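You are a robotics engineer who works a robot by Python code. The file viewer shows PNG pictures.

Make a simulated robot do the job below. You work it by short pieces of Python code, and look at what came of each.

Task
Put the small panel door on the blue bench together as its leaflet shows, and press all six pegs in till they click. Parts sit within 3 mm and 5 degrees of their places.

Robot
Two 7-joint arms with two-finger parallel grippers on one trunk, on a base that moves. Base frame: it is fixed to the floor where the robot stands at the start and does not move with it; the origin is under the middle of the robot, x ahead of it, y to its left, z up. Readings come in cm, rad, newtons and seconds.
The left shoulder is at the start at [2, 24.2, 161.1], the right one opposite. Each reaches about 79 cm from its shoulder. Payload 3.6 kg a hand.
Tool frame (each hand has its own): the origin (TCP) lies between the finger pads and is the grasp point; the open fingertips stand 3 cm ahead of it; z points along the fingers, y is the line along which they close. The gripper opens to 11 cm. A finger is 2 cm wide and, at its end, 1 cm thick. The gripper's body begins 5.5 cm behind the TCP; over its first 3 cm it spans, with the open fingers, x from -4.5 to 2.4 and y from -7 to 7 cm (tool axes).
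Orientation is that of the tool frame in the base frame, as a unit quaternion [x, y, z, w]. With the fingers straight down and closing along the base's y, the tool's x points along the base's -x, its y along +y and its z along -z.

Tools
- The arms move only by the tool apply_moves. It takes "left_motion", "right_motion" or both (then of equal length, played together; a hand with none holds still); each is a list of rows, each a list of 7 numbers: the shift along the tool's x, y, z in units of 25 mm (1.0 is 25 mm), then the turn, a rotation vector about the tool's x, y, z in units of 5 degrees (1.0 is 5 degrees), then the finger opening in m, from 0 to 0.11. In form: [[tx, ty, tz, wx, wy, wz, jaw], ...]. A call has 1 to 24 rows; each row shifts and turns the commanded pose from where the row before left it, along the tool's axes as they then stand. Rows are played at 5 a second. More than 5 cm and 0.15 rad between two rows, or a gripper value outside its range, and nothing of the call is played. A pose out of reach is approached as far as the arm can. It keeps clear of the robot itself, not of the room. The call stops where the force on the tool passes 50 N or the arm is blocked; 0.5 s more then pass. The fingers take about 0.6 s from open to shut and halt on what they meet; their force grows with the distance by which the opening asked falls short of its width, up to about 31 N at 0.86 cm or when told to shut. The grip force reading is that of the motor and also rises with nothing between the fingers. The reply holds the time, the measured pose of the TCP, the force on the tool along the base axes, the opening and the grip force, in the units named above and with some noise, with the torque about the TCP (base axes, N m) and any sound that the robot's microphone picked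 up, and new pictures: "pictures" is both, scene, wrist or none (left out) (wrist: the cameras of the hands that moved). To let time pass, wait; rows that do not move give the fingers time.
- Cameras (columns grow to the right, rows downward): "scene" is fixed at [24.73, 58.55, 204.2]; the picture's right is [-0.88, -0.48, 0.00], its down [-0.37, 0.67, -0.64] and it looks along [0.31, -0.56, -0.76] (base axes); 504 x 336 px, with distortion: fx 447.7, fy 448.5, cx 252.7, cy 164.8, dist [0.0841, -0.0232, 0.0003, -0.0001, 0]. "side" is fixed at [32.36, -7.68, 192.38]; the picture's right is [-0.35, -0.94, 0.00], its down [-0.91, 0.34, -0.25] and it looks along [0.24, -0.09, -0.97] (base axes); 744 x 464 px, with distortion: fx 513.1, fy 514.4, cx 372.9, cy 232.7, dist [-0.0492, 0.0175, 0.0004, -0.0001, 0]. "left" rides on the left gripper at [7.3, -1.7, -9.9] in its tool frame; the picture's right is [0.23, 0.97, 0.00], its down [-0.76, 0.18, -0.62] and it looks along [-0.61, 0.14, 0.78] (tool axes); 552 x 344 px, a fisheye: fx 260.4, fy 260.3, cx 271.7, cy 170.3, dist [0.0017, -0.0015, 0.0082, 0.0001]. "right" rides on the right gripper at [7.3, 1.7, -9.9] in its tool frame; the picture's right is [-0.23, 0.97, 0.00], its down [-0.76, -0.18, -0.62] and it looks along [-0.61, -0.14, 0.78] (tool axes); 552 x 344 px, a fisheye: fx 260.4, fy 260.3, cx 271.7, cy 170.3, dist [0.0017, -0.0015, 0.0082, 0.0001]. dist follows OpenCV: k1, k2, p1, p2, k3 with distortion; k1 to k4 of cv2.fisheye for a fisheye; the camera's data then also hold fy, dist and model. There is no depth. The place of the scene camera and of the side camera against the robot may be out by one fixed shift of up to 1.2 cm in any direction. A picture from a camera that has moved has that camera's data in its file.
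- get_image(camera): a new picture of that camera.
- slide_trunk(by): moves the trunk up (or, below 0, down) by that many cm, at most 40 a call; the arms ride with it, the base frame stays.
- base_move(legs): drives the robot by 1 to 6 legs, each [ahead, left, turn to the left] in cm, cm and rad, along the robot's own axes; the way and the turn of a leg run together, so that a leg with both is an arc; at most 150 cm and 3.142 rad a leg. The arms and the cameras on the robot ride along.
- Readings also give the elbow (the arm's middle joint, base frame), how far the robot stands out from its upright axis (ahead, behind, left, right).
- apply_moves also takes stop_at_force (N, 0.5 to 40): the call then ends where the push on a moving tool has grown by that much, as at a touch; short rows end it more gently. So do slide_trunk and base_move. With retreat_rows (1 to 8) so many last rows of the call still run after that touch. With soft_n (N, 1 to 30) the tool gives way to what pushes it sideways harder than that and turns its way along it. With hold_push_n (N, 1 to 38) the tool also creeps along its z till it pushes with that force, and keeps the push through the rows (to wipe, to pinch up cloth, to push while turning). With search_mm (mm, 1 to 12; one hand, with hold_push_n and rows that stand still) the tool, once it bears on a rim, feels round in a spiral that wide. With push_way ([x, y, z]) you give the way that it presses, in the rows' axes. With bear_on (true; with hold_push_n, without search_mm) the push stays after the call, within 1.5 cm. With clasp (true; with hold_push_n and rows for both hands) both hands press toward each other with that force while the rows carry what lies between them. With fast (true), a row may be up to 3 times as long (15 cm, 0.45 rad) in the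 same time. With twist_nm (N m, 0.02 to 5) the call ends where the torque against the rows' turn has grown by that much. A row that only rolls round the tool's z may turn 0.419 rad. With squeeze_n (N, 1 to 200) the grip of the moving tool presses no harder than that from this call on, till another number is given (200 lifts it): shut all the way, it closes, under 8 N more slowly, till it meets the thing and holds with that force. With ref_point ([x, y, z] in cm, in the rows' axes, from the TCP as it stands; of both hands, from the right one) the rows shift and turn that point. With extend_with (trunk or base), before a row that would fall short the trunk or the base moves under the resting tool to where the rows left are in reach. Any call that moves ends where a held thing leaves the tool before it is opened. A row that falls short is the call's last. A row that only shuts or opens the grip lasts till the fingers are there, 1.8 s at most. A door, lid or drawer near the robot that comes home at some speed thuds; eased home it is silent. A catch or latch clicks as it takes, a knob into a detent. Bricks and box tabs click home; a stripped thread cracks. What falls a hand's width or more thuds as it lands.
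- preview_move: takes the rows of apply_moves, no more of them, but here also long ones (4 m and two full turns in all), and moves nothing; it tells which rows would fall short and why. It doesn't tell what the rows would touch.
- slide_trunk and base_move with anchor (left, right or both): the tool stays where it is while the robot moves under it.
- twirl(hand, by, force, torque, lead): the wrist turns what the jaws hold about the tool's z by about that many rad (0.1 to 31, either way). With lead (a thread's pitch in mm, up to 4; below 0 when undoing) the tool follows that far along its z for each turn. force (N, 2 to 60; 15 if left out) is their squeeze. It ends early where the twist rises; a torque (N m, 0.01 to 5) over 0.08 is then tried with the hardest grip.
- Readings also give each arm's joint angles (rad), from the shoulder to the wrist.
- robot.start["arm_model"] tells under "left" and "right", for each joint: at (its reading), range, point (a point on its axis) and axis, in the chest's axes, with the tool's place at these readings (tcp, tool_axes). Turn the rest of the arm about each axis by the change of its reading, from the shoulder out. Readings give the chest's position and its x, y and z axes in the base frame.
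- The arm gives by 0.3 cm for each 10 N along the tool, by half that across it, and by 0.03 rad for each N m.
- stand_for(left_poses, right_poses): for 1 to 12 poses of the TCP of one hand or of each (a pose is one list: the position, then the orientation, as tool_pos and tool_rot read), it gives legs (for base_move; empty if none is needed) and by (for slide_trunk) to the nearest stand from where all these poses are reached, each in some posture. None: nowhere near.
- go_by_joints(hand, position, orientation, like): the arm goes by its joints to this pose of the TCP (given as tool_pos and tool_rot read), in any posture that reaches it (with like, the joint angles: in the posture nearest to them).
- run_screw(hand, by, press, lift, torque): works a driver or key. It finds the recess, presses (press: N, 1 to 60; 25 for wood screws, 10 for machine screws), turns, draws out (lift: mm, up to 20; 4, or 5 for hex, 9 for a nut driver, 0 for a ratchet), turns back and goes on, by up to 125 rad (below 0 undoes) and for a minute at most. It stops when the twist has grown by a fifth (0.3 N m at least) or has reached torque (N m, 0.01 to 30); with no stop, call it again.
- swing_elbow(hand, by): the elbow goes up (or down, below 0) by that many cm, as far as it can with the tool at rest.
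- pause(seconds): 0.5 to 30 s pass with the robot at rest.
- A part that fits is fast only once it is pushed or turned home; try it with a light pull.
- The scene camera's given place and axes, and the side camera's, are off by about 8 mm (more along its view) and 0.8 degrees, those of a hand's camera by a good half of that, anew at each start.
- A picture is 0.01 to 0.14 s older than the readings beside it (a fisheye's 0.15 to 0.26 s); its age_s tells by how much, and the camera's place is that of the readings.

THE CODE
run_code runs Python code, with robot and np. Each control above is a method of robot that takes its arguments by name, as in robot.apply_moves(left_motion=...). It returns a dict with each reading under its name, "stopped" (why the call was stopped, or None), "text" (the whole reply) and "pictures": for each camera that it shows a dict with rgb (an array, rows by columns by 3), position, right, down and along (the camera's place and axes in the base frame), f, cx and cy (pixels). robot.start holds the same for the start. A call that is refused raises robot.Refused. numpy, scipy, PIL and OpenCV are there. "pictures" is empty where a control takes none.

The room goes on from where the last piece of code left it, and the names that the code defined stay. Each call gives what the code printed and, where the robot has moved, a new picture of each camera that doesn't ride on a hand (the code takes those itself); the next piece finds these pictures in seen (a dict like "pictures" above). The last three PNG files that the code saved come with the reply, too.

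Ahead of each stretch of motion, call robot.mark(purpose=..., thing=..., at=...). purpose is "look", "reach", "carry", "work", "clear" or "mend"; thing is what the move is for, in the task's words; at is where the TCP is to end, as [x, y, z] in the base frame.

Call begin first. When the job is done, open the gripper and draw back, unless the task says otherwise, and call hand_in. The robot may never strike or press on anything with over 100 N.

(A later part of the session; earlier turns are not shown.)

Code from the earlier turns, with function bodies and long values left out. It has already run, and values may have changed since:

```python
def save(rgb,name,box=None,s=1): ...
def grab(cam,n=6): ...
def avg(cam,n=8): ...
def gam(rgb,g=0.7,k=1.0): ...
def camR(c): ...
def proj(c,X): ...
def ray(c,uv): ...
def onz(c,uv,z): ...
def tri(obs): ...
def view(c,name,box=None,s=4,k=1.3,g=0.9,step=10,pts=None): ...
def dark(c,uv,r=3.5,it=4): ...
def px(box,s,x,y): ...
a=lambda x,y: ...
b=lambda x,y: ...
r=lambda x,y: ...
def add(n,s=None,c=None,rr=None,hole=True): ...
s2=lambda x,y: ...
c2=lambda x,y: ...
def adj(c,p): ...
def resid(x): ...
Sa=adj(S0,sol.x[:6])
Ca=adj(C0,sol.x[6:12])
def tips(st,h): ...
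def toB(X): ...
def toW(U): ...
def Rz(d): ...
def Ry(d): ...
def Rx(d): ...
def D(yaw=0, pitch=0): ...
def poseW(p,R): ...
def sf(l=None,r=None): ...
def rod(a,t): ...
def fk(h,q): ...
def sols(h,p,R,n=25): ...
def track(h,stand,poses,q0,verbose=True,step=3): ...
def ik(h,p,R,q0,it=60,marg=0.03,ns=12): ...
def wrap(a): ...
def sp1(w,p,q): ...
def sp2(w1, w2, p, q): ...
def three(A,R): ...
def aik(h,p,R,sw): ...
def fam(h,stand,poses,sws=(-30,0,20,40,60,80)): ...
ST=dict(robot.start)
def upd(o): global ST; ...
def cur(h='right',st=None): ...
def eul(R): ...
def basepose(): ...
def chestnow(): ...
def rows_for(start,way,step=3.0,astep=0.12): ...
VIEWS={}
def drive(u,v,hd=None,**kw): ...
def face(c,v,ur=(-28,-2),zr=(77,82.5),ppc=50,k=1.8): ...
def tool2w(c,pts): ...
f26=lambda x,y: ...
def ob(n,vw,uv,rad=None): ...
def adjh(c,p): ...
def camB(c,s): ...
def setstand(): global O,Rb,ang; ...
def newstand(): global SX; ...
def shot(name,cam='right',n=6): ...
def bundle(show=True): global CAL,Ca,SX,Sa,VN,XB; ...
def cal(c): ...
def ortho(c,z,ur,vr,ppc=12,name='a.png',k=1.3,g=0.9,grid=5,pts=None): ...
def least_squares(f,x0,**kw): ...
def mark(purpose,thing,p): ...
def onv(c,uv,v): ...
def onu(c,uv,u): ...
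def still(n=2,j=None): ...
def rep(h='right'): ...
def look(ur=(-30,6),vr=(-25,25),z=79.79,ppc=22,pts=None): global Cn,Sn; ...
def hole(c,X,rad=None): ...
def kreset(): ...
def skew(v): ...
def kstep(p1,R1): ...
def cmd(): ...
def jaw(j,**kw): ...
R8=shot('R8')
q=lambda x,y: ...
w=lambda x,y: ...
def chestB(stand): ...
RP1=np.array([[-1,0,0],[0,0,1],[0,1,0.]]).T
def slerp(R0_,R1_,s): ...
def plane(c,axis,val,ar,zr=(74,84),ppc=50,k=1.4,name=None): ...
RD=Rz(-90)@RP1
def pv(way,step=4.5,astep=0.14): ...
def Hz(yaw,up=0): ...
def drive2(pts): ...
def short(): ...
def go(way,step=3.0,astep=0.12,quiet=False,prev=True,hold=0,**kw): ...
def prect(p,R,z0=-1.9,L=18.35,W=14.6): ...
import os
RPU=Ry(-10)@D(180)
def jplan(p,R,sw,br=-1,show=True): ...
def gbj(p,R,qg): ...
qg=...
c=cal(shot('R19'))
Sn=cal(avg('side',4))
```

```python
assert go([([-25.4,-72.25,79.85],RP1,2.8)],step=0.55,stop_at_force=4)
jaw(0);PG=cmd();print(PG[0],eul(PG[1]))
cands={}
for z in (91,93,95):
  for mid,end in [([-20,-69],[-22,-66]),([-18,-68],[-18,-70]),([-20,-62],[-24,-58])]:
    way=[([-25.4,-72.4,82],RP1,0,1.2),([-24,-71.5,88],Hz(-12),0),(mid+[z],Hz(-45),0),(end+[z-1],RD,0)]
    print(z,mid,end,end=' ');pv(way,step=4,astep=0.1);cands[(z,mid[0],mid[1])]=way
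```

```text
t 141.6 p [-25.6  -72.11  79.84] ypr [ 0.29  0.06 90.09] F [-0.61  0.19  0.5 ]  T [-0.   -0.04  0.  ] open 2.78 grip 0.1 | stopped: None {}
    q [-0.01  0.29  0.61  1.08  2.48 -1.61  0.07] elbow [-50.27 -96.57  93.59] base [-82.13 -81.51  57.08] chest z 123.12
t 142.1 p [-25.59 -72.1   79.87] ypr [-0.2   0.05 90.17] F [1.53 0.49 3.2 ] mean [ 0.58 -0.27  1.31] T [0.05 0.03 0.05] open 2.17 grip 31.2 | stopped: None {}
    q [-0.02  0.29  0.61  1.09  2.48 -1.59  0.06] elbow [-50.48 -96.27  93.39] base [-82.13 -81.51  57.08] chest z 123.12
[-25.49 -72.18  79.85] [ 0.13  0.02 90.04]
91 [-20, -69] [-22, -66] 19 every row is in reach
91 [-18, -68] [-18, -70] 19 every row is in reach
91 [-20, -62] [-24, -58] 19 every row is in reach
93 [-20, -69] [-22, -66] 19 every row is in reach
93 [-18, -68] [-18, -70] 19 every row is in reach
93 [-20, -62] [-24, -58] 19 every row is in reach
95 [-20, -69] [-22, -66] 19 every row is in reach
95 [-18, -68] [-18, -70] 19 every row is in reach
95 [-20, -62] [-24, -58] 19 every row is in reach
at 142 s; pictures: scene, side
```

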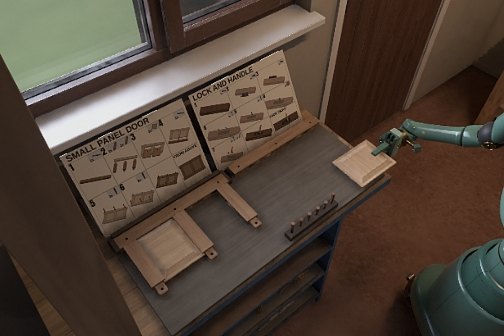

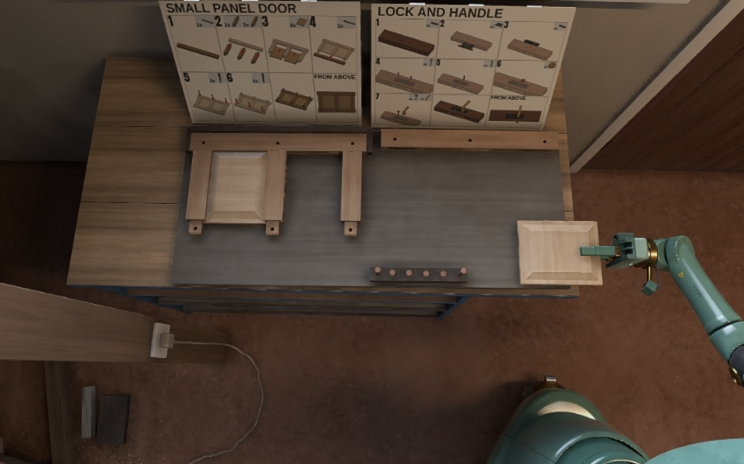

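```python
mark('carry','second panel',[-36.9,-8.8,79.85])
ok=go([([-25.4,-72.4,82],RP1,0,1.2),([-24,-71.5,88],Hz(-12),0),([-20.5,-68.5,95],Hz(-45),0),([-24,-64,95.5],RD,0)],step=4,astep=0.1)
assert ok and 2.0<ST['right_opening']<2.3
drive2([(-90,-27)])
go([([-39,-8.8,86],RD,0),([-39.6,-8.75,80.5],RD,0,1.6)],step=3,astep=0.07,hold=1)
look((-45,-10),(-25,5),z=80.3,ppc=30,pts=prect(*cmd()))
```

```text
t 146.9 p [-23.9  -64.14  95.35] ypr [-90.11  -0.19  89.44] F [-0.26  0.11 -4.1 ]  T [0.   0.24 0.02] open 2.17 grip 30.9 | stopped: None {}
    q [ 0.06  0.01 -0.04  1.86  1.38  1.24 -0.62] elbow [-57.98 -88.6   91.58] base [-82.13 -81.51  57.08] chest z 123.23
t 150.9 p [-30.87 -10.    95.32] ypr [-90.92   0.05  90.07] F [ 0.09  0.04 -3.3 ]  T [ 0.02  0.29 -0.01] open 2.17 grip 30.9 | stopped: None {}
    q [ 0.06  0.01 -0.04  1.85  1.36  1.24 -0.6 ] elbow [-64.75 -34.46  91.76] base [-88.9  -26.65  55.99] chest z 123.18
t 153.2 p [-39.52  -8.73  80.51] ypr [-90.    -0.07  90.05] F [ 0.5   0.09 -3.  ]  T [ 0.    0.29 -0.01] open 2.17 grip 31.4 | stopped: None {}
    q [ 0.02 -0.06 -0.22  1.35  0.96  1.46 -0.1 ] elbow [-67.57 -34.12  91.88] base [-88.9  -26.68  55.99] chest z 123.17
at 153 s; pictures: scene, side, a.png, b.png
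```

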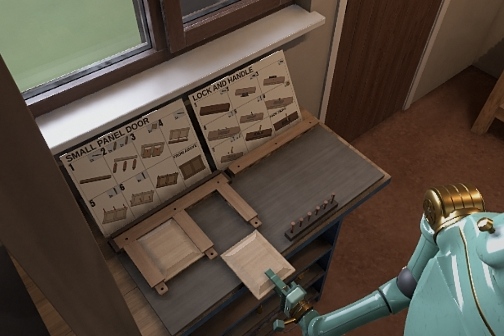

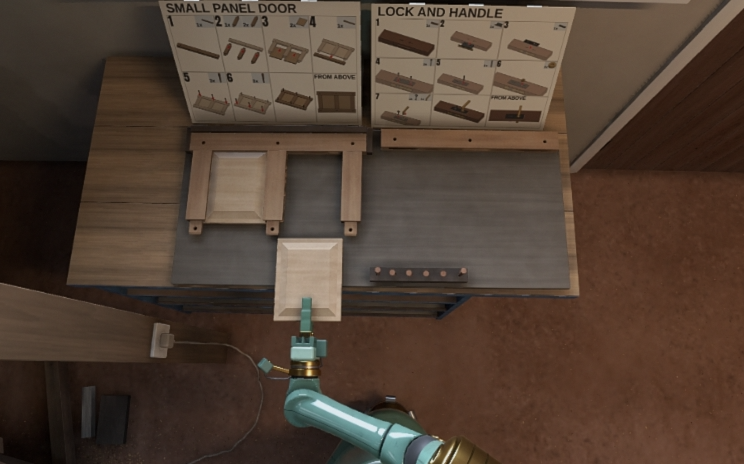

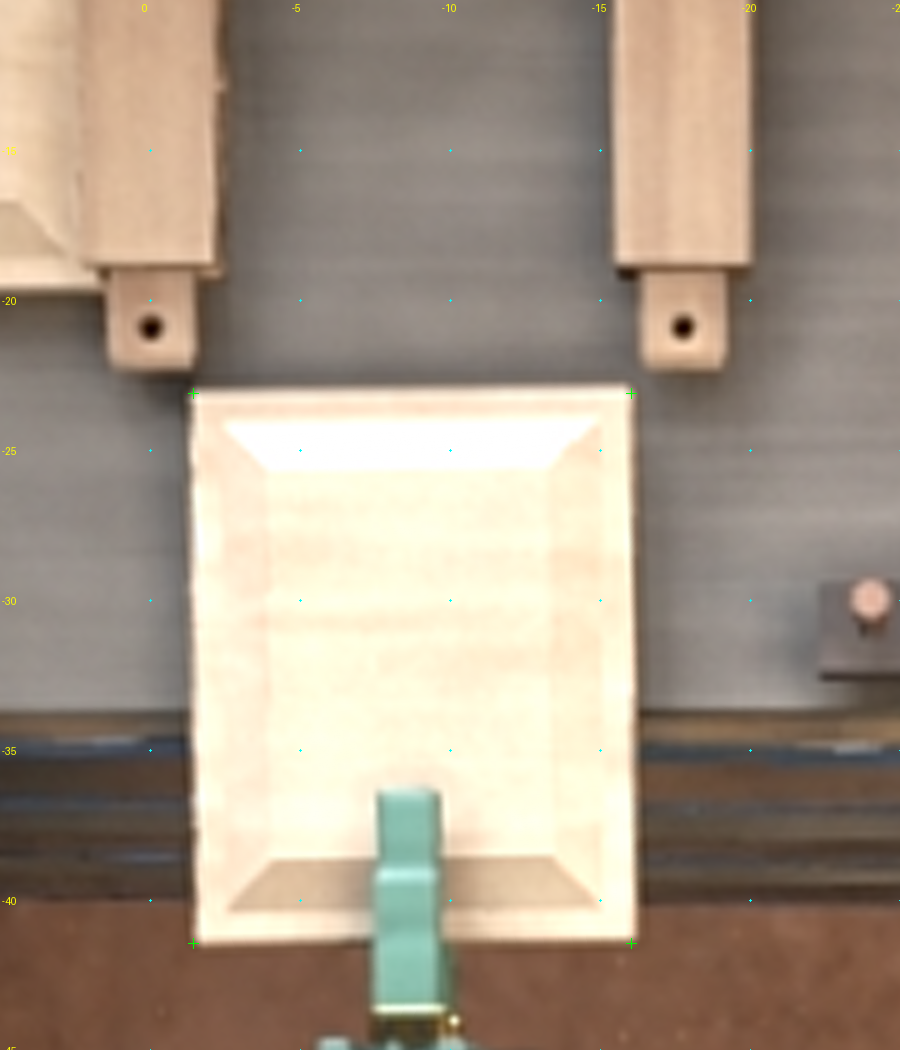

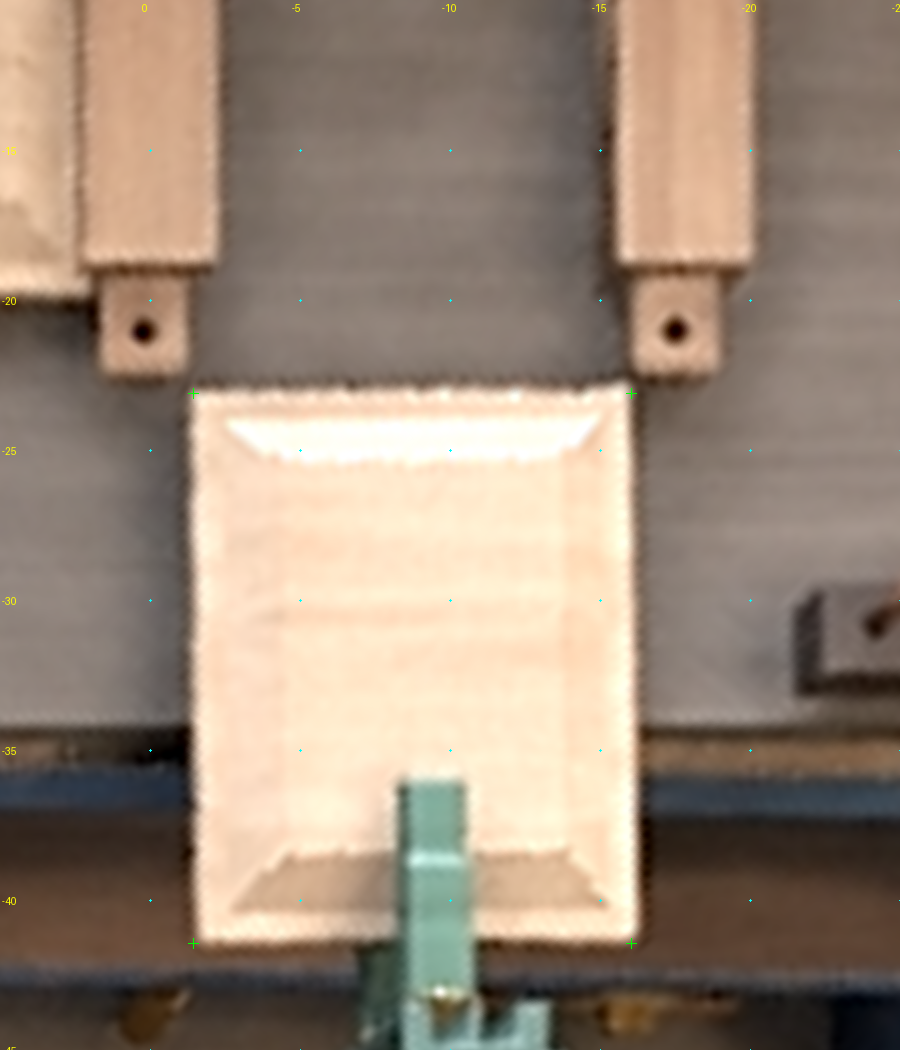

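```python
p,R=cmd();R=Rz(-0.5)@R
mark('carry','second panel',[-37,p[1],79.85])
go([([-39.3,p[1]+0.04,79.9],R,0,0.4),([-37.0,p[1]+0.04,79.85],R,0)],step=0.45,stop_at_force=8,hold=2)
look((-45,-10),(-25,5),z=79.75,ppc=30,pts=prect(*cmd()));os.remove('b.png')
```

```text
t 155.4 p [-37.03  -8.85  79.81] ypr [-90.58  -0.07  90.05] F [ 0.11 -0.28 -3.5 ] mean [-0.22  0.06 -3.42] T [0.   0.22 0.04] open 2.17 grip 30.9 | stopped: None {}
    q [ 0.07 -0.03 -0.2   1.28  0.99  1.44 -0.06] elbow [-66.07 -33.22  91.72] base [-88.9  -26.68  55.99] chest z 123.17
at 155 s; pictures: scene, side, a.png
```

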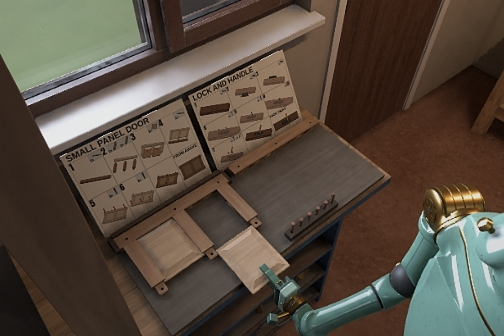

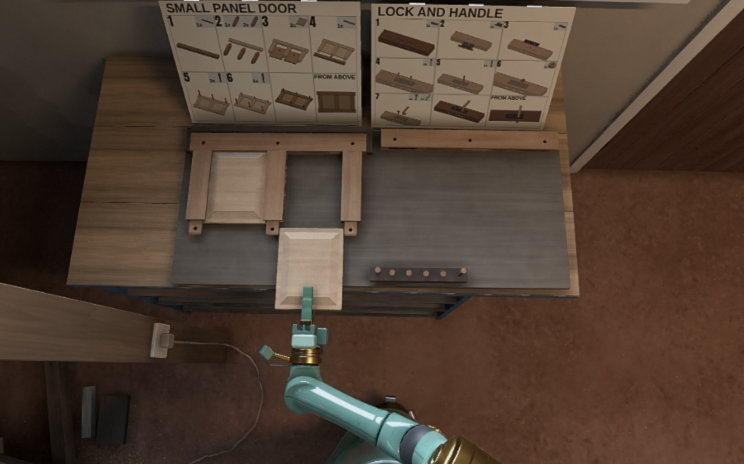

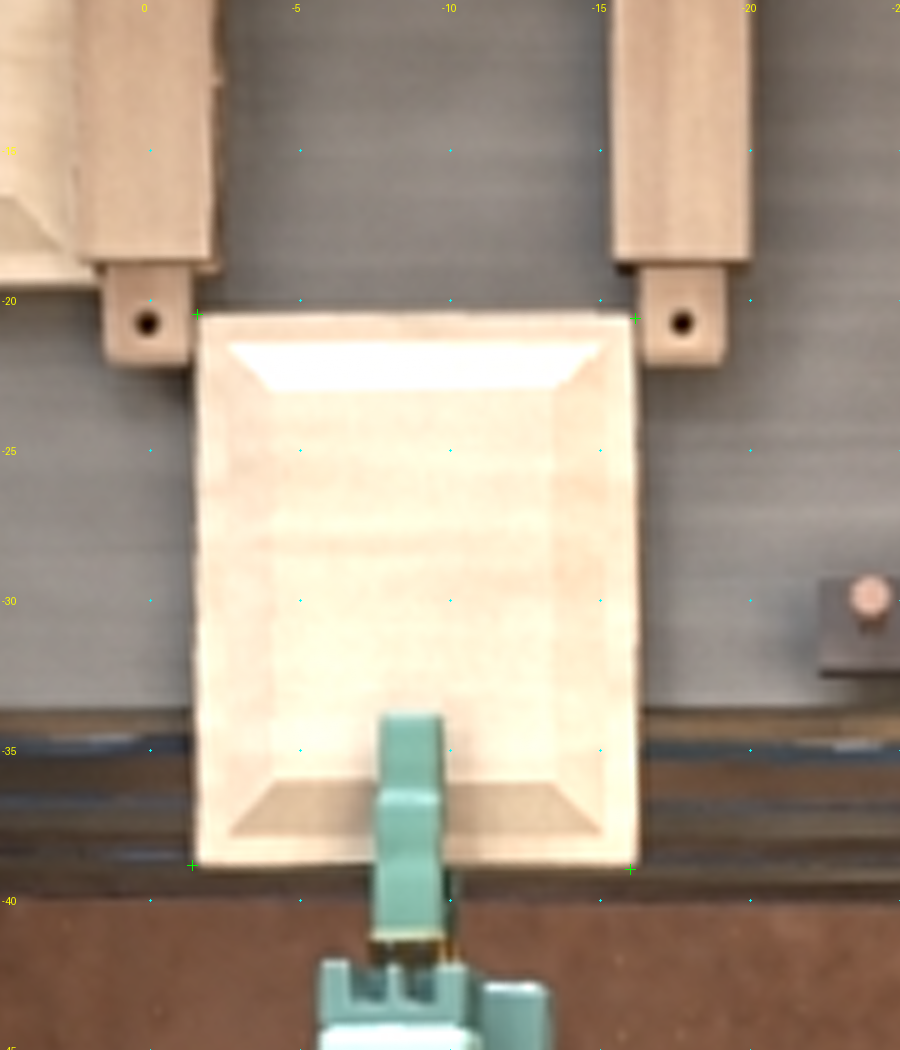

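```python
p,R=cmd();V2=-8.82
mark('clear','second panel',[-43,p[1],79.8])
go([(p+[0,0,-0.06],R,2.8)],hold=1)
mark('reach','second panel',[-41,V2,82.08])
assert go([([-43.2,p[1],p[2]-0.06],R,2.8,2),([-45,V2,80.8],slerp(R,RPU,0.35),4),([-44.2,V2,82],slerp(R,RPU,0.85),6),([-41.1,V2,82.08],RPU,6)],step=3,astep=0.14)
c=cal(shot('R20'));ortho(c,80.0,(-45,-25),(-25,5),30,'c.png',k=1,grid=1)
Sx=cal(avg('side',4));e=proj(Sx,[[-22,-15,79.8],[-22,-3,79.8],[-19.6,-9,79.8]]).round().astype(int)
b_=[Sx['rgb'][y,x].mean() for x,y in e];print(b_)
assert min(b_[:2])>1.3*b_[2]
mark('work','second panel into the grooves',[-20.7,V2,82.08])
go([([-37.7,V2,82.08],RPU,6,0.55),([-22.5,V2,82.08],RPU,6,1.3),([-20.5,V2,82.08],RPU,6,0.4)],stop_at_force=9)
look((-35,5),(-25,25),z=79.75,ppc=24);
for X in ([-20.7,17.8,79.82],[-20.7,0,79.82],[-20.7,-17.7,79.82]): print(X,hole(Sn,X),hole(Cn,X))
c=cal(shot('R21'));ortho(c,80.0,(-26,-10),(-25,5),40,'b.png',k=1,grid=1)
```

```text
t 156.2 p [-37.02  -8.8   79.81] ypr [-90.52  -0.    90.  ] F [0.24 0.2  0.  ]  T [ 0.02 -0.01  0.01] open 2.76 grip 0.0 | stopped: None {}
    q [ 0.07 -0.03 -0.19  1.28  0.99  1.44 -0.07] elbow [-65.86 -33.18  91.67] base [-88.9  -26.68  55.99] chest z 123.18
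t 160.7 p [-41.11  -9.    81.97] ypr [-179.92  -10.02   -0.13] F [-0.03  0.63  0.8 ]  T [0.01 0.   0.03] open 5.94 grip 0.0 | stopped: None {}
    q [ 0.23 -0.11  0.18  1.86  2.04  2.31 -0.13] elbow [-64.02 -28.24  92.18] base [-88.9  -26.68  55.99] chest z 123.18
[np.float64(138.5), np.float64(151.5), np.float64(74.5)]
t 170.0 p [-21.    -8.81  82.11] ypr [179.87  -9.34  -0.02] F [-2.32  0.17 -0.9 ]  T [-0.03  0.1  -0.01] open 5.94 grip 0.0 | stopped: stopped in row 24 (right hand): the force on the tool changed by as much as was asked; the commanded pose now lies on the row's line, as far along as the tool got {'stopped in row 24 (right hand)': "the force on the tool changed by as much as was asked; the commanded pose now lies on the row's line, as far along as the tool got"}
    q [ 0.71  0.17  0.46  1.11  2.32  1.92 -0.14] elbow [-49.24 -22.91  99.47] base [-88.89 -26.68  55.99] chest z 123.2
[-20.7, 17.8, 79.82] [-20.78  17.86] [-20.77  17.86]
[-20.7, 0, 79.82] [-20.72   0.03] [-20.76   0.19]
[-20.7, -17.7, 79.82] [-20.76 -17.73] [-21.4  -17.25]
at 170 s; pictures: scene, side, c.png, a.png, b.png
```

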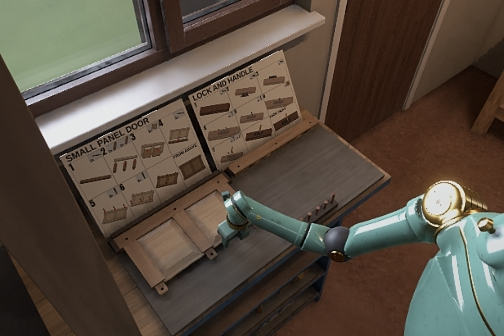

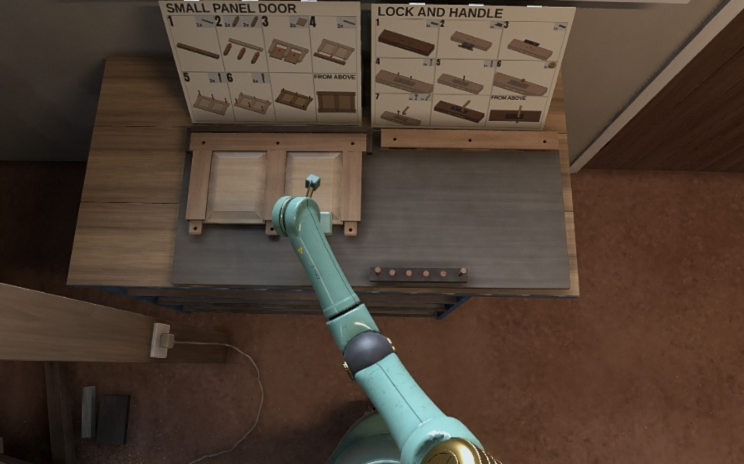

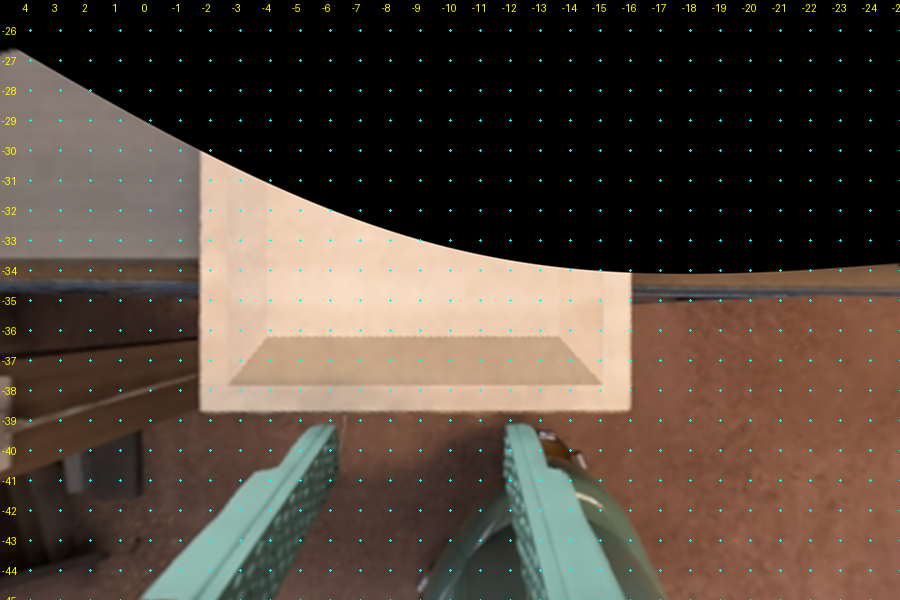

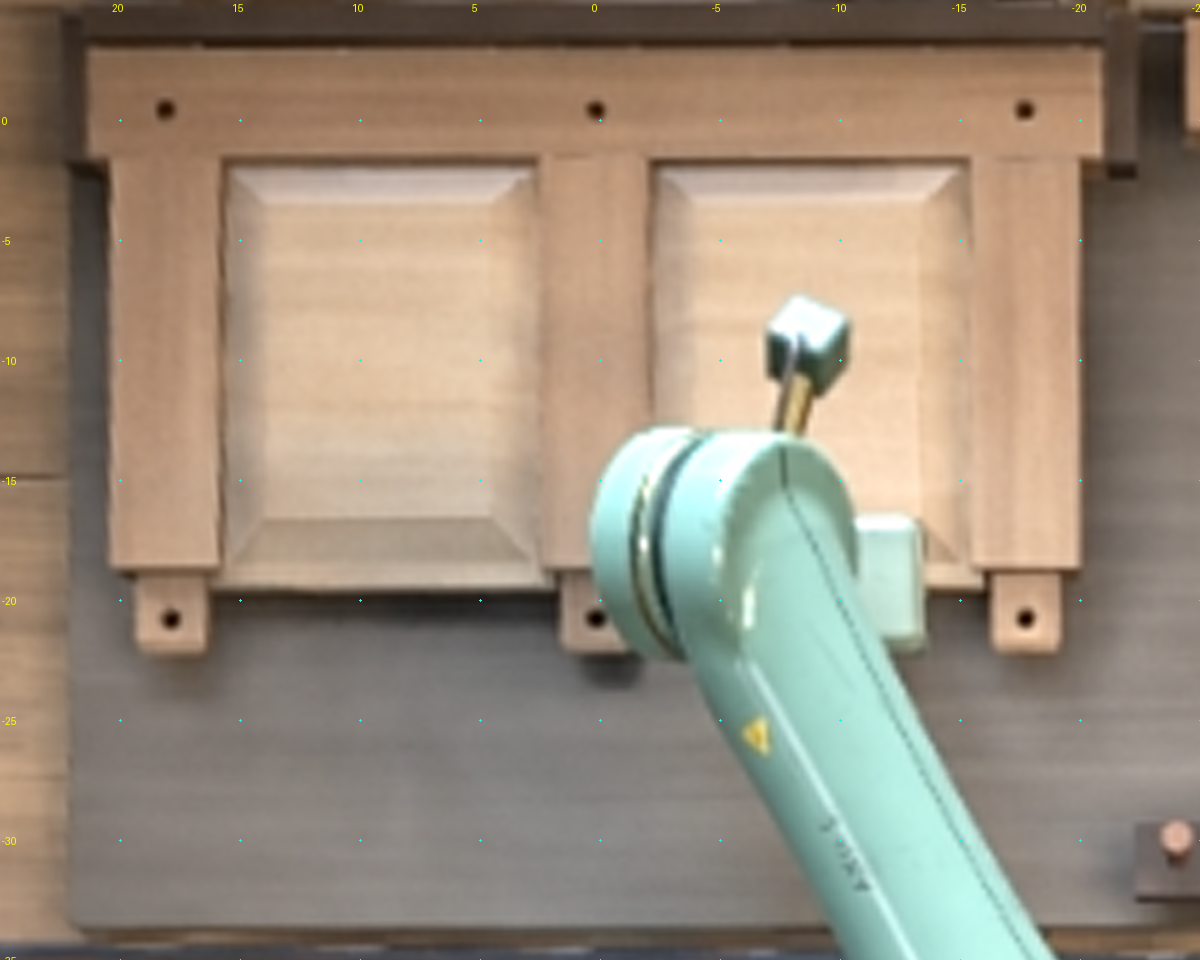

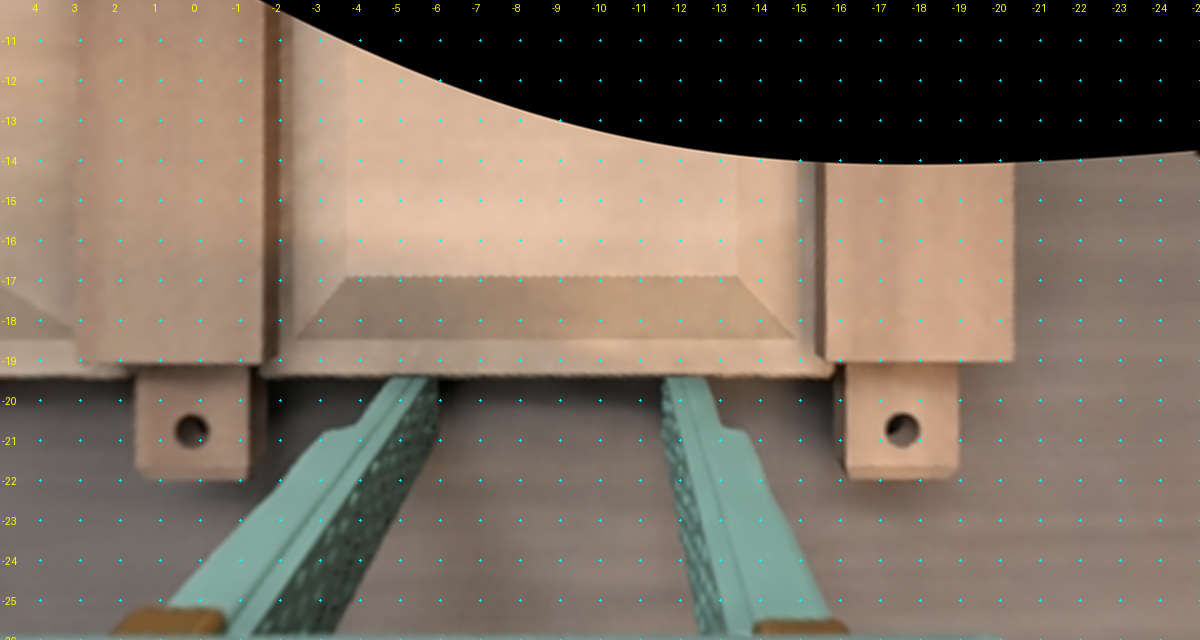

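```python
view(R8,'a.png',(470,195,552,300),9,k=1.1,g=0.9)
view(VIEWS['R21'],'b.png',None,2.6,k=1.1,step=20)
c14=cal(VIEWS['R14'])
# leaflet 2 lower right / upper right corner from side cam + hand cams
view(c14,'c.png',(160,100,420,240),5.5,k=1.1)
sw=(10,35,60,80)
stn=(-65,-9,62,123.2)
print('stile');fam('right',stn,[([1.5,-42.4,82],D(90)),([1.5,-42.4,82],D(-90)),([-18.5,-30,91.5],D(0)),([-18.5,-15,91.5],D(0)),([-25,-3,82],D(-90)),([-25,-3,82],D(90)),([-29,0,85],D(90)),([-29,0,85],D(-90))],sw)
for t in (0,25,40):
    print('tilt',t);fam('right',stn,[(p_,Rx(t)@D(90)) for p_ in([-31,-24,87],[-31.4,-34.4,87],[-31.4,-34.4,91],[0,17.8,85],[0,0,85],[-20.8,0,88],[-20.8,-17.8,88])],sw)
```

```text
stile
[  1.5 -42.4  82. ]    d 55  | +1  2.7, 2.1, 0.4;       --      ; -2.6, 1.7, 1.0; -2.3, 1.5, 1.1;  | -1  1.0,-2.1,-1.3;  1.3,-1.9,-1.2;  1.5,-1.7,-1.1;  1.7,-1.5,-1.1; 
[  1.5 -42.4  82. ]    d 55  | +1  2.7, 2.1,-2.7;       --      ; -2.6, 1.7,-2.2; -2.3, 1.5,-2.0;  | -1  1.0,-2.1, 1.8;  1.3,-1.9, 2.0;  1.5,-1.7, 2.0;  1.7,-1.5, 2.0; 
[-18.5 -30.   91.5]    d 30  | +1       --      ;       --      ;       --      ;       --      ;  | -1       --      ;       --      ;  1.8,-2.2, 1.3;       --      ; 
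[-18.5 -15.   91.5]    d 26  | +1       --      ;       --      ;       --      ; -2.7, 1.8,-2.4;  | -1       --      ;       --      ;  1.8,-2.2, 1.9;  1.6,-1.8, 1.9; 
[-25  -3  82]          d 30  | +1  2.3, 2.5,-1.7;  2.8, 2.3,-1.1;       --      ;       --      ;  | -1  1.2,-2.5,-2.8;  1.3,-2.3,-2.6;  1.3,-2.0,-2.4;  1.2,-1.7,-2.3; 
[-25  -3  82]          d 30  | +1  2.3, 2.5, 1.4;  2.8, 2.3, 2.0;       --      ;       --      ;  | -1  1.2,-2.5, 0.3;  1.3,-2.3, 0.6;  1.3,-2.0, 0.7;  1.2,-1.7, 0.8; 
[-29   0  85]          d 27  | +1       --      ;  2.6, 2.5, 2.1;       --      ;       --      ;  | -1       --      ;  1.5,-2.5, 1.0;  1.4,-2.1, 1.1;  1.3,-1.8, 1.2; 
[-29   0  85]          d 27  | +1       --      ;  2.6, 2.5,-1.0;       --      ;       --      ;  | -1       --      ;  1.5,-2.5,-2.2;  1.4,-2.1,-2.1;  1.3,-1.8,-2.0; 
tilt 0
[-31 -24  87]          d 22  | +1       --      ;       --      ;       --      ;       --      ;  | -1       --      ;       --      ;       --      ;       --      ; 
[-31.4 -34.4  87. ]    d 27  | +1       --      ;       --      ;       --      ;       --      ;  | -1       --      ;       --      ;       --      ;       --      ; 
[-31.4 -34.4  91. ]    d 25  | +1       --      ;       --      ;       --      ;       --      ;  | -1       --      ;       --      ;  1.7,-2.2,-0.8;       --      ; 
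[ 0.  17.8 85. ]       d 56  | +1  2.6, 2.1, 1.6;       --      ; -2.7, 1.8, 2.1; -2.3, 1.6, 2.3;  | -1  0.9,-2.1,-0.0;  1.3,-2.0, 0.1;  1.6,-1.8, 0.1;  1.8,-1.6, 0.1; 
[ 0  0 85]             d 47  | +1  2.4, 2.5, 1.1;       --      ; -2.8, 1.9, 2.0; -2.4, 1.6, 2.3;  | -1  1.2,-2.5,-0.0;  1.5,-2.3, 0.1;  1.6,-1.9, 0.1;  1.7,-1.6, 0.1; 
[-20.8   0.   88. ]    d 30  | +1       --      ;  2.6, 2.8, 1.7;       --      ; -2.7, 1.8, 2.9;  | -1       --      ;  1.8,-2.8, 1.0;  1.6,-2.2, 0.9;  1.6,-1.8, 0.8; 
[-20.8 -17.8  88. ]    d 26  | +1       --      ;  2.7, 2.6, 1.1;       --      ; -2.8, 1.7, 2.2;  | -1       --      ;  1.7,-2.6, 0.2;  1.5,-2.1, 0.1;  1.4,-1.7, 0.2; 
tilt 25
[-31 -24  87]          d 27  | +1       --      ;       --      ;       --      ; -2.3, 1.5, 1.3;  | -1       --      ;       --      ;       --      ;  1.7,-1.5,-0.9; 
[-31.4 -34.4  87. ]    d 35  | +1       --      ;       --      ; -2.6, 2.2, 0.6; -2.2, 1.7, 0.9;  | -1       --      ;       --      ;  2.1,-2.2,-1.0;  2.0,-1.7,-1.2; 
[-31.4 -34.4  91. ]    d 33  | +1       --      ;       --      ; -2.6, 2.3, 0.6;       --      ;  | -1       --      ;       --      ;  2.2,-2.3,-0.9;       --      ; 
[ 0.  17.8 85. ]       d 52  | +1       --      ; -2.7, 1.6, 2.0; -2.3, 1.3, 2.3; -2.0, 1.1, 2.4;  | -1  1.1,-1.8,-0.3;  1.3,-1.6,-0.2;  1.5,-1.3,-0.1;  1.7,-1.1,-0.1; 
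[ 0  0 85]             d 46  | +1       --      ; -2.7, 1.8, 1.7; -2.3, 1.4, 2.0; -2.0, 1.1, 2.2;  | -1  1.4,-2.1,-0.4;  1.5,-1.8,-0.3;  1.6,-1.4,-0.3;  1.7,-1.1,-0.4; 
[-20.8   0.   88. ]    d 28  | +1       --      ;       --      ; -2.7, 1.5, 2.5; -2.6, 1.2, 2.9;  | -1  1.4,-2.3, 0.1;  1.4,-1.9, 0.1;  1.3,-1.5, 0.3;  1.2,-1.2, 0.4; 
[-20.8 -17.8  88. ]    d 29  | +1       --      ;       --      ; -2.5, 1.7, 1.6;       --      ;  | -1       --      ;  1.8,-2.2,-0.4;  1.7,-1.7,-0.5;       --      ; 
tilt 40
[-31 -24  87]          d 32  | +1       --      ;       --      ;       --      ; -2.0, 1.6, 1.0;  | -1       --      ;       --      ;       --      ;  2.0,-1.6,-1.2; 
[-31.4 -34.4  87. ]    d 39  | +1       --      ;       --      ; -2.5, 2.3, 0.4; -2.0, 1.9, 0.7;  | -1       --      ;       --      ;  2.4,-2.3,-1.0;  2.3,-1.9,-1.3; 
[-31.4 -34.4  91. ]    d 37  | +1       --      ;       --      ; -2.4, 2.4, 0.4; -2.0, 1.9, 0.7;  | -1       --      ;       --      ;  2.5,-2.4,-0.9;  2.4,-1.9,-1.2; 
[ 0.  17.8 85. ]       d 51  | +1 -2.8, 1.6, 1.7; -2.4, 1.3, 2.0; -2.1, 1.0, 2.2; -1.7, 0.8, 2.3;  | -1  1.3,-1.6,-0.5;  1.4,-1.3,-0.4;  1.6,-1.0,-0.4;  1.8,-0.8,-0.5; 
[ 0  0 85]             d 47  | +1       --      ; -2.4, 1.6, 1.6; -2.0, 1.2, 1.8; -1.6, 0.9, 1.9;  | -1  1.6,-2.0,-0.6;  1.7,-1.6,-0.6;  1.8,-1.2,-0.6;  2.0,-0.9,-0.7; 
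[-20.8   0.   88. ]    d 29  | +1       --      ; -2.6, 1.6, 2.0; -2.5, 1.1, 2.4; -2.4, 0.8, 2.7;  | -1  1.5,-2.0,-0.3;  1.4,-1.6,-0.3;  1.3,-1.1,-0.2;  1.1,-0.8, 0.0; 
[-20.8 -17.8  88. ]    d 32  | +1       --      ; -2.6, 2.2, 1.1; -2.2, 1.6, 1.4; -1.9, 1.2, 1.6;  | -1       --      ;  2.0,-2.2,-0.6;  1.9,-1.6,-0.8;  1.9,-1.2,-0.9;
at 170 s; pictures: a.png, b.png, c.png
```

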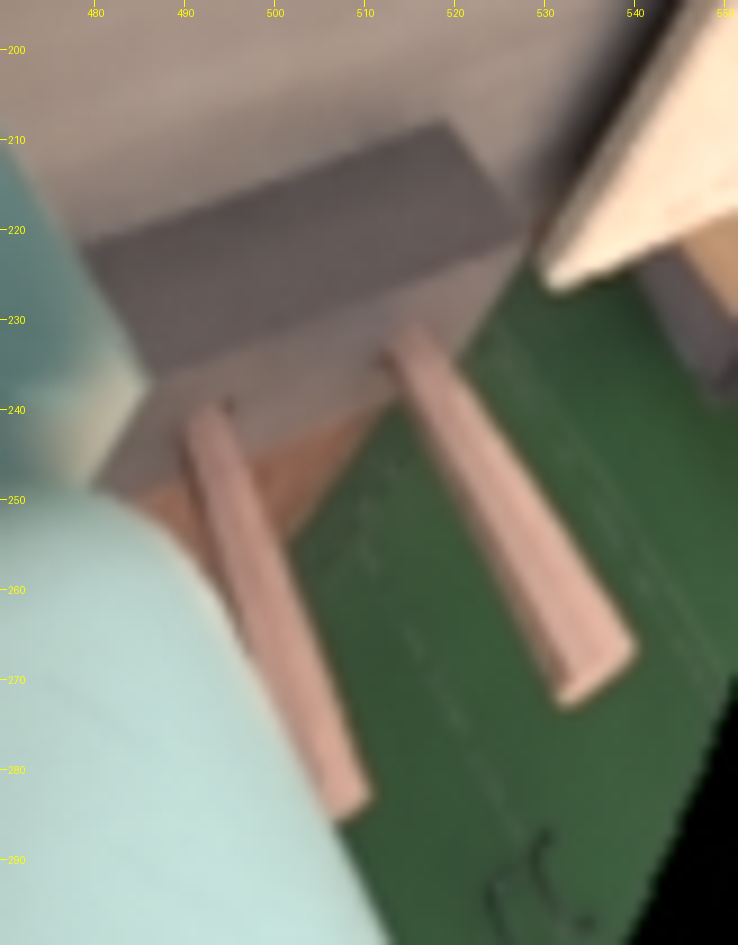

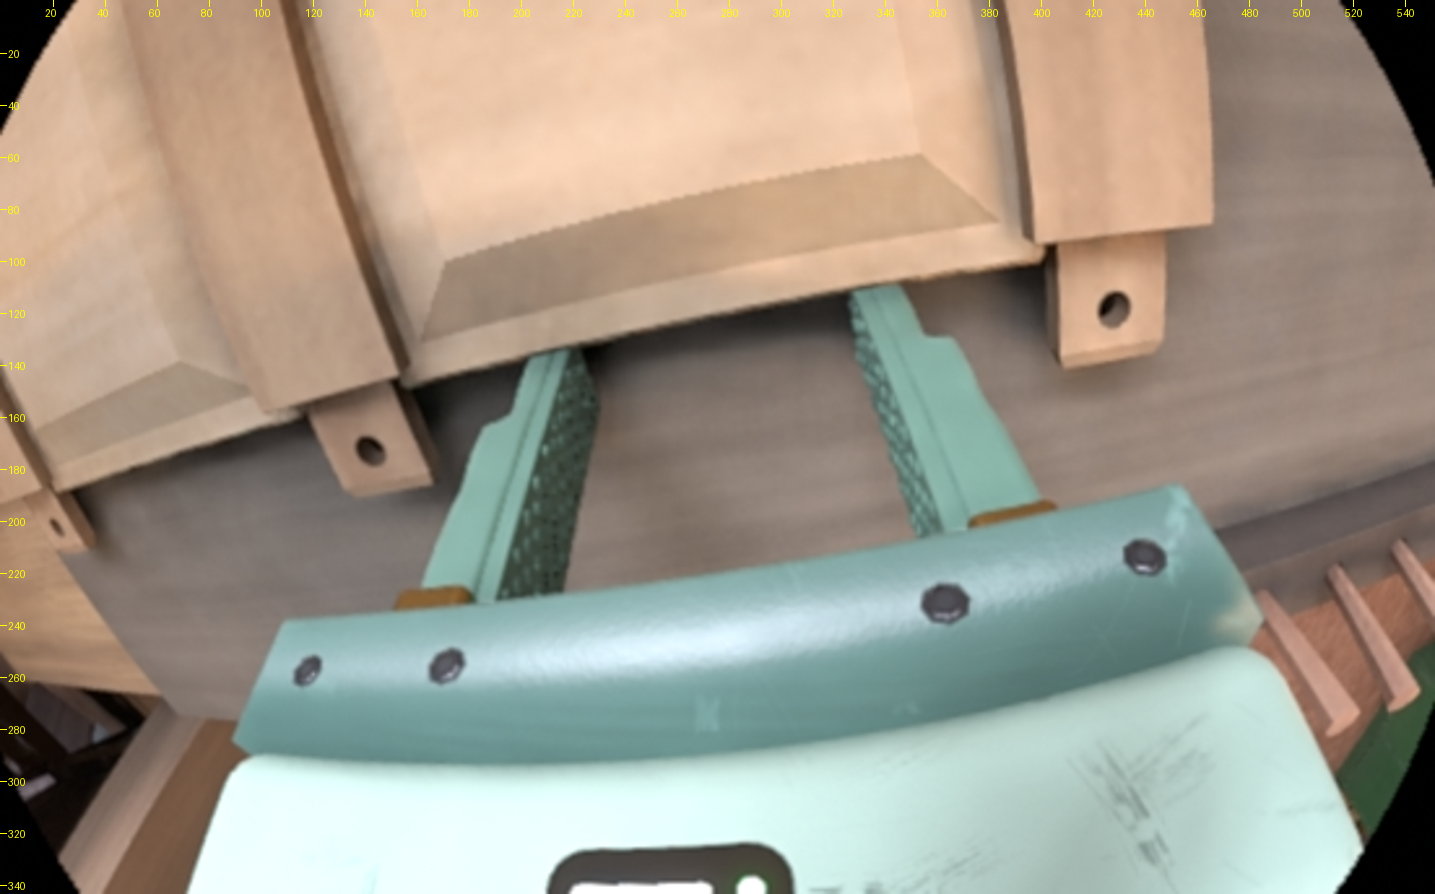

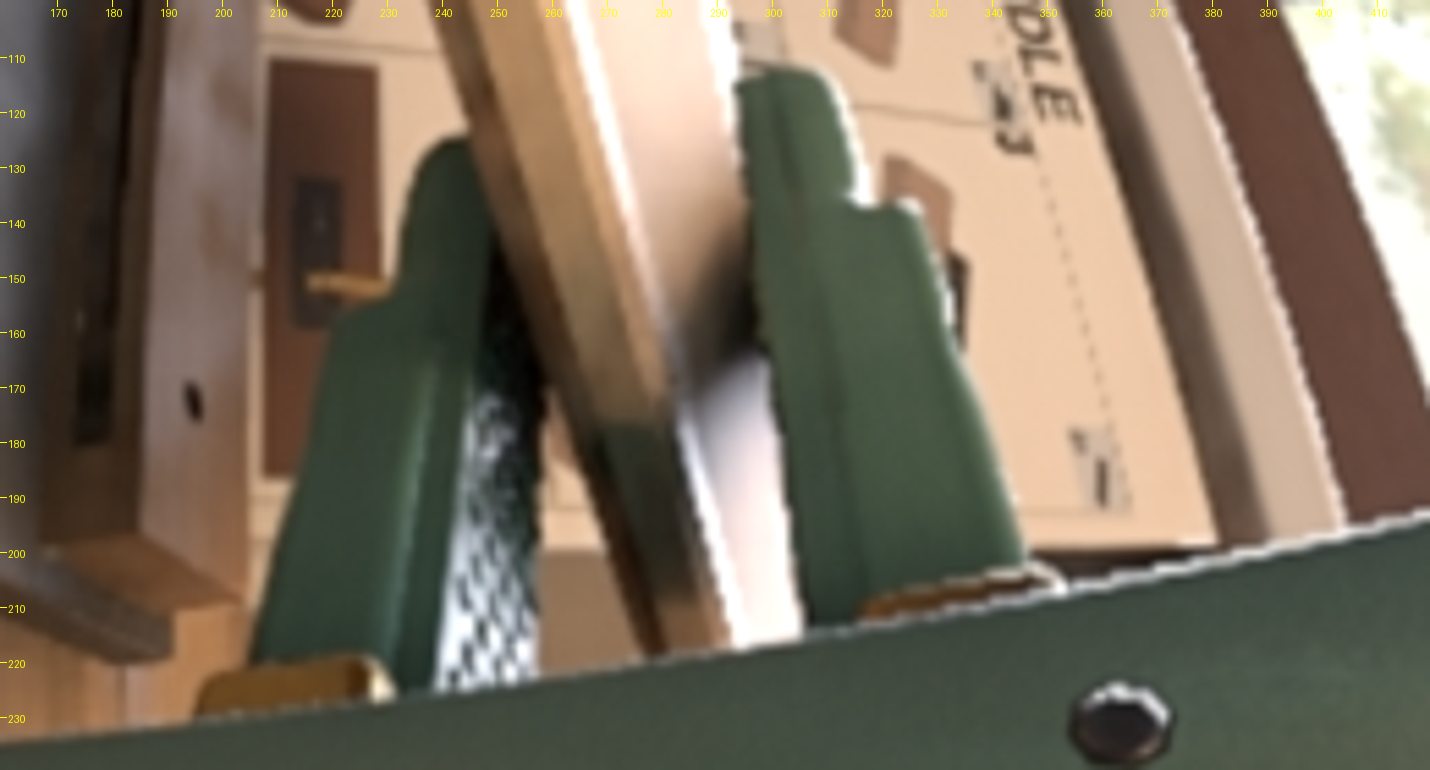

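```python
q_=lambda x,y:px((160,100),5.5,x,y)
print(tri([(c14,q_(263,479)),(Sa,np.array([539.3,123.3])),(Ca,b(548,85))]), tri([(c14,q_(272,58)),(Sa,np.array([488.3,122])),(Ca,b(386,183))]),tri([(c14,q_(1100,488)),(Sa,np.array([561.5,26.5])),(Ca,c2(924,84))]))
mark('clear','second panel',[-26,-13,92])
go([([-22.2,V2,83.2],RPU,6),([-26,-13,92],Ry(-22)@D(205),5.8)],step=3.5,astep=0.14)
qg=jplan([-28,-40,95],D(-90),50)
```

```text
(array([  6.46, -62.4 ,  79.79]), [array([-0.4,  0. ]), array([-0.9, -1.5]), array([0.9, 0.3])]) (array([  6.66, -50.23,  79.65]), [array([-0.9, -0.5]), array([-0.4, -1.3]), array([0.7, 0.1])]) (array([ 18.5 , -62.06,  99.89]), [array([0.3, 0.4]), array([-0.5, -0.7]), array([0.3, 0.3])])
t 171.4 p [-25.88 -13.    92.19] ypr [-153.02  -20.69   10.12] F [-0.07  0.19  0.1 ]  T [-0.01  0.01  0.03] open 5.94 grip 0.0 | stopped: None {}
    q [ 0.42  0.31  0.21  1.82  2.19  2.41 -0.66] elbow [-50.71 -31.42  95.88] base [-88.9  -26.68  55.99] chest z 123.27
Traceback (most recent call last):
  File "code62", line 6, in <module>
    qg=jplan([-28,-40,95],D(-90),50)
  File "code53", line 6, in jplan
    qg=o[0][0];q0=np.array(ST['right_joint angles']);p0=cur()[0];print(q0,qg)
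       ~^^^
IndexError: list index out of range
at 171 s; pictures: scene, side
```

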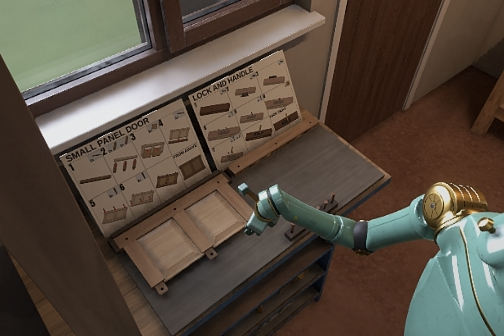

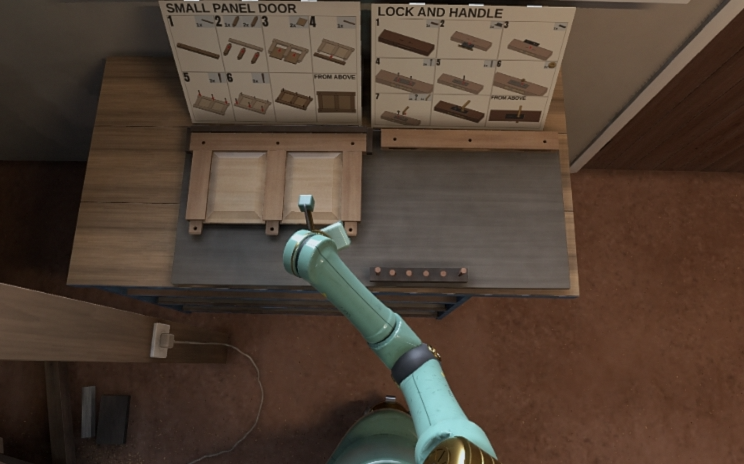

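```python
for p_,R_,sw_ in [([-27,-40,94],Ry(-15)@D(-90),55),([-27,-40,94],D(-90),62)]:
    try: qg=jplan(p_,R_,sw_)
    except IndexError: print('none')
```

```text
none
none
at 171 s; pictures: none, as the robot has not moved
```

```python
c_,Rc_=chestnow();print(c_,Rc_)
for sw_ in (20,40,60,80):
    print(sw_,[(x[0]) for x in aik('right',Rc_.T@(np.array([-27,-40,94.])-c_),Rc_.T@Ry(-15)@D(-90),sw_)])
print(sols('right',Rc_.T@(np.array([-27,-40,94.])-c_),Rc_.T@Ry(-15)@D(-90),8))
```

```text
[-86.73 -23.47 123.27] [[ 0.55 -0.83  0.06]
 [ 0.83  0.56  0.09]
 [-0.11  0.    0.99]]
20 [array([-0.1 ,  0.45,  0.97,  2.07,  2.48,  2.66, -2.36])]
40 []
60 []
80 [array([-1.05,  0.97,  1.01,  2.07, -2.57,  1.61, -1.06]), array([ 2.09,  2.17, -2.13,  2.07, -2.57,  1.61, -1.06])]
[array([0.65, 0.1 , 1.32, 2.07, 1.57, 2.67, 2.96]), array([-0.87,  0.9 ,  0.95,  2.07, -2.7 ,  1.76, -1.2 ]), array([-0.66,  2.52, -0.91,  2.07,  1.84,  0.37,  2.7 ]), array([ 2.85,  0.84,  2.22,  2.07, -2.6 ,  0.12,  0.78]), array([-0.76,  0.85,  0.92,  2.07, -2.79,  1.87, -1.3 ]), array([-0.87,  0.9 ,  0.95,  2.07, -2.7 ,  1.77, -1.2 ])]
at 171 s; pictures: none, as the robot has not moved
```

```python
for p_,R_,sw_ in [([-26,-52,91],Ry(-12)@D(-85),45)]:
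    try: qg=jplan(p_,R_,sw_)
    except IndexError: print('none')
fam('right',(-65.5,-17,56,123.2),[([1.5,-42.4,82],D(-90)),([0,-42.4,87],D(-90)),([-5,-42,91.5],D(-80))],sw)
fam('right',(-80,-10,56,123.2),[([-19,-35,91.5],D(-80)),([-19,-22,91.5],D(0)),([-24,-6,91],D(85)),([-25,-3,82],D(90)),([-29,0,85],D(90))],sw)
```

```text
[ 0.42  0.31  0.21  1.82  2.19  2.41 -0.66] [-0.56  0.58  1.14  1.81  1.51 -2.05  2.45]
[-25.87 -12.95  92.24] off 0 dir [ 0.39 -0.   -0.92] wrist [-33.24 -12.92 109.75] elbow [-50.78 -31.22  95.77]
[-17.25 -22.37  95.21] off 9 dir [ 0.75 -0.24 -0.61] wrist [-31.54 -17.86 106.89] elbow [-51.69 -34.92  95.  ]
[-12.42 -28.6  101.64] off 17 dir [ 0.94 -0.29 -0.16] wrist [-30.35 -23.13 104.74] elbow [-52.64 -38.64  94.74]
[-11.16 -30.14 107.72] off 22 dir [ 0.97 -0.08  0.23] wrist [-29.6  -28.57 103.43] elbow [-53.62 -42.33  94.98]
[-12.39 -28.35 109.77] off 23 dir [0.89 0.3  0.36] wrist [-29.22 -33.98 102.99] elbow [-54.58 -45.91  95.72]
[-14.97 -26.88 106.31] off 18 dir [0.75 0.65 0.15] wrist [-29.15 -39.19 103.44] elbow [-55.48 -49.31  96.93]
[-18.19 -29.68  99.12] off 11 dir [ 0.58  0.76 -0.3 ] wrist [-29.3  -44.03 104.75] elbow [-56.29 -52.49  98.57]
[-21.88 -38.57  92.47] off 4 dir [ 0.41  0.51 -0.76] wrist [-29.59 -48.34 106.83] elbow [-56.97 -55.38 100.6 ]
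[-26.01 -52.    90.99] off 0 dir [ 0.21 -0.   -0.98] wrist [-29.96 -52.   109.58] elbow [-57.51 -57.95 102.96]
[  1.5 -42.4  82. ]    d 52  | +1  2.6, 2.2,-2.5;       --      ; -2.7, 1.8,-1.9; -2.3, 1.5,-1.7;  | -1  1.1,-2.2, 2.2;  1.3,-2.0, 2.3;  1.5,-1.8, 2.4;  1.7,-1.5, 2.3; 
[  0.  -42.4  87. ]    d 48  | +1  2.4, 2.5,-2.8;       --      ; -2.7, 1.9,-1.9; -2.4, 1.6,-1.6;  | -1  1.3,-2.5, 2.4;  1.5,-2.3, 2.5;  1.7,-1.9, 2.5;  1.8,-1.6, 2.5; 
[ -5.  -42.   91.5]    d 42  | +1       --      ;  2.8, 2.6,-2.6; -2.8, 2.1,-2.0; -2.4, 1.7,-1.8;  | -1       --      ;  1.8,-2.6, 2.7;  1.8,-2.1, 2.5;  1.8,-1.7, 2.4; 
[-19.  -35.   91.5]    d 43  | +1       --      ;       --      ; -2.8, 2.1,-2.0; -2.4, 1.7,-1.8;  | -1       --      ;  1.8,-2.6, 2.7;  1.8,-2.1, 2.5;  1.8,-1.7, 2.4; 
[-19.  -22.   91.5]    d 40  | +1       --      ;  2.7, 2.7, 2.5;       --      ; -2.4, 1.8,-2.8;  | -1       --      ;  1.9,-2.7, 1.7;  1.8,-2.1, 1.5;  1.8,-1.8, 1.5; 
[-24  -6  91]          d 37  | +1       --      ;       --      ;       --      ; -2.5, 1.8, 2.5;  | -1       --      ;       --      ;  1.8,-2.2, 0.6;  1.8,-1.8, 0.5; 
[-25  -3  82]          d 42  | +1  2.3, 2.5, 1.2;       --      ;       --      ; -2.6, 1.6, 2.5;  | -1  1.2,-2.5, 0.1;  1.4,-2.3, 0.3;  1.5,-1.9, 0.3;  1.5,-1.6, 0.3; 
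[-29   0  85]          d 38  | +1       --      ;  2.8, 2.5, 1.8;       --      ; -2.6, 1.7, 2.7;  | -1       --      ;  1.6,-2.5, 0.6;  1.6,-2.0, 0.6;  1.6,-1.7, 0.6;
at 171 s; pictures: none, as the robot has not moved
```

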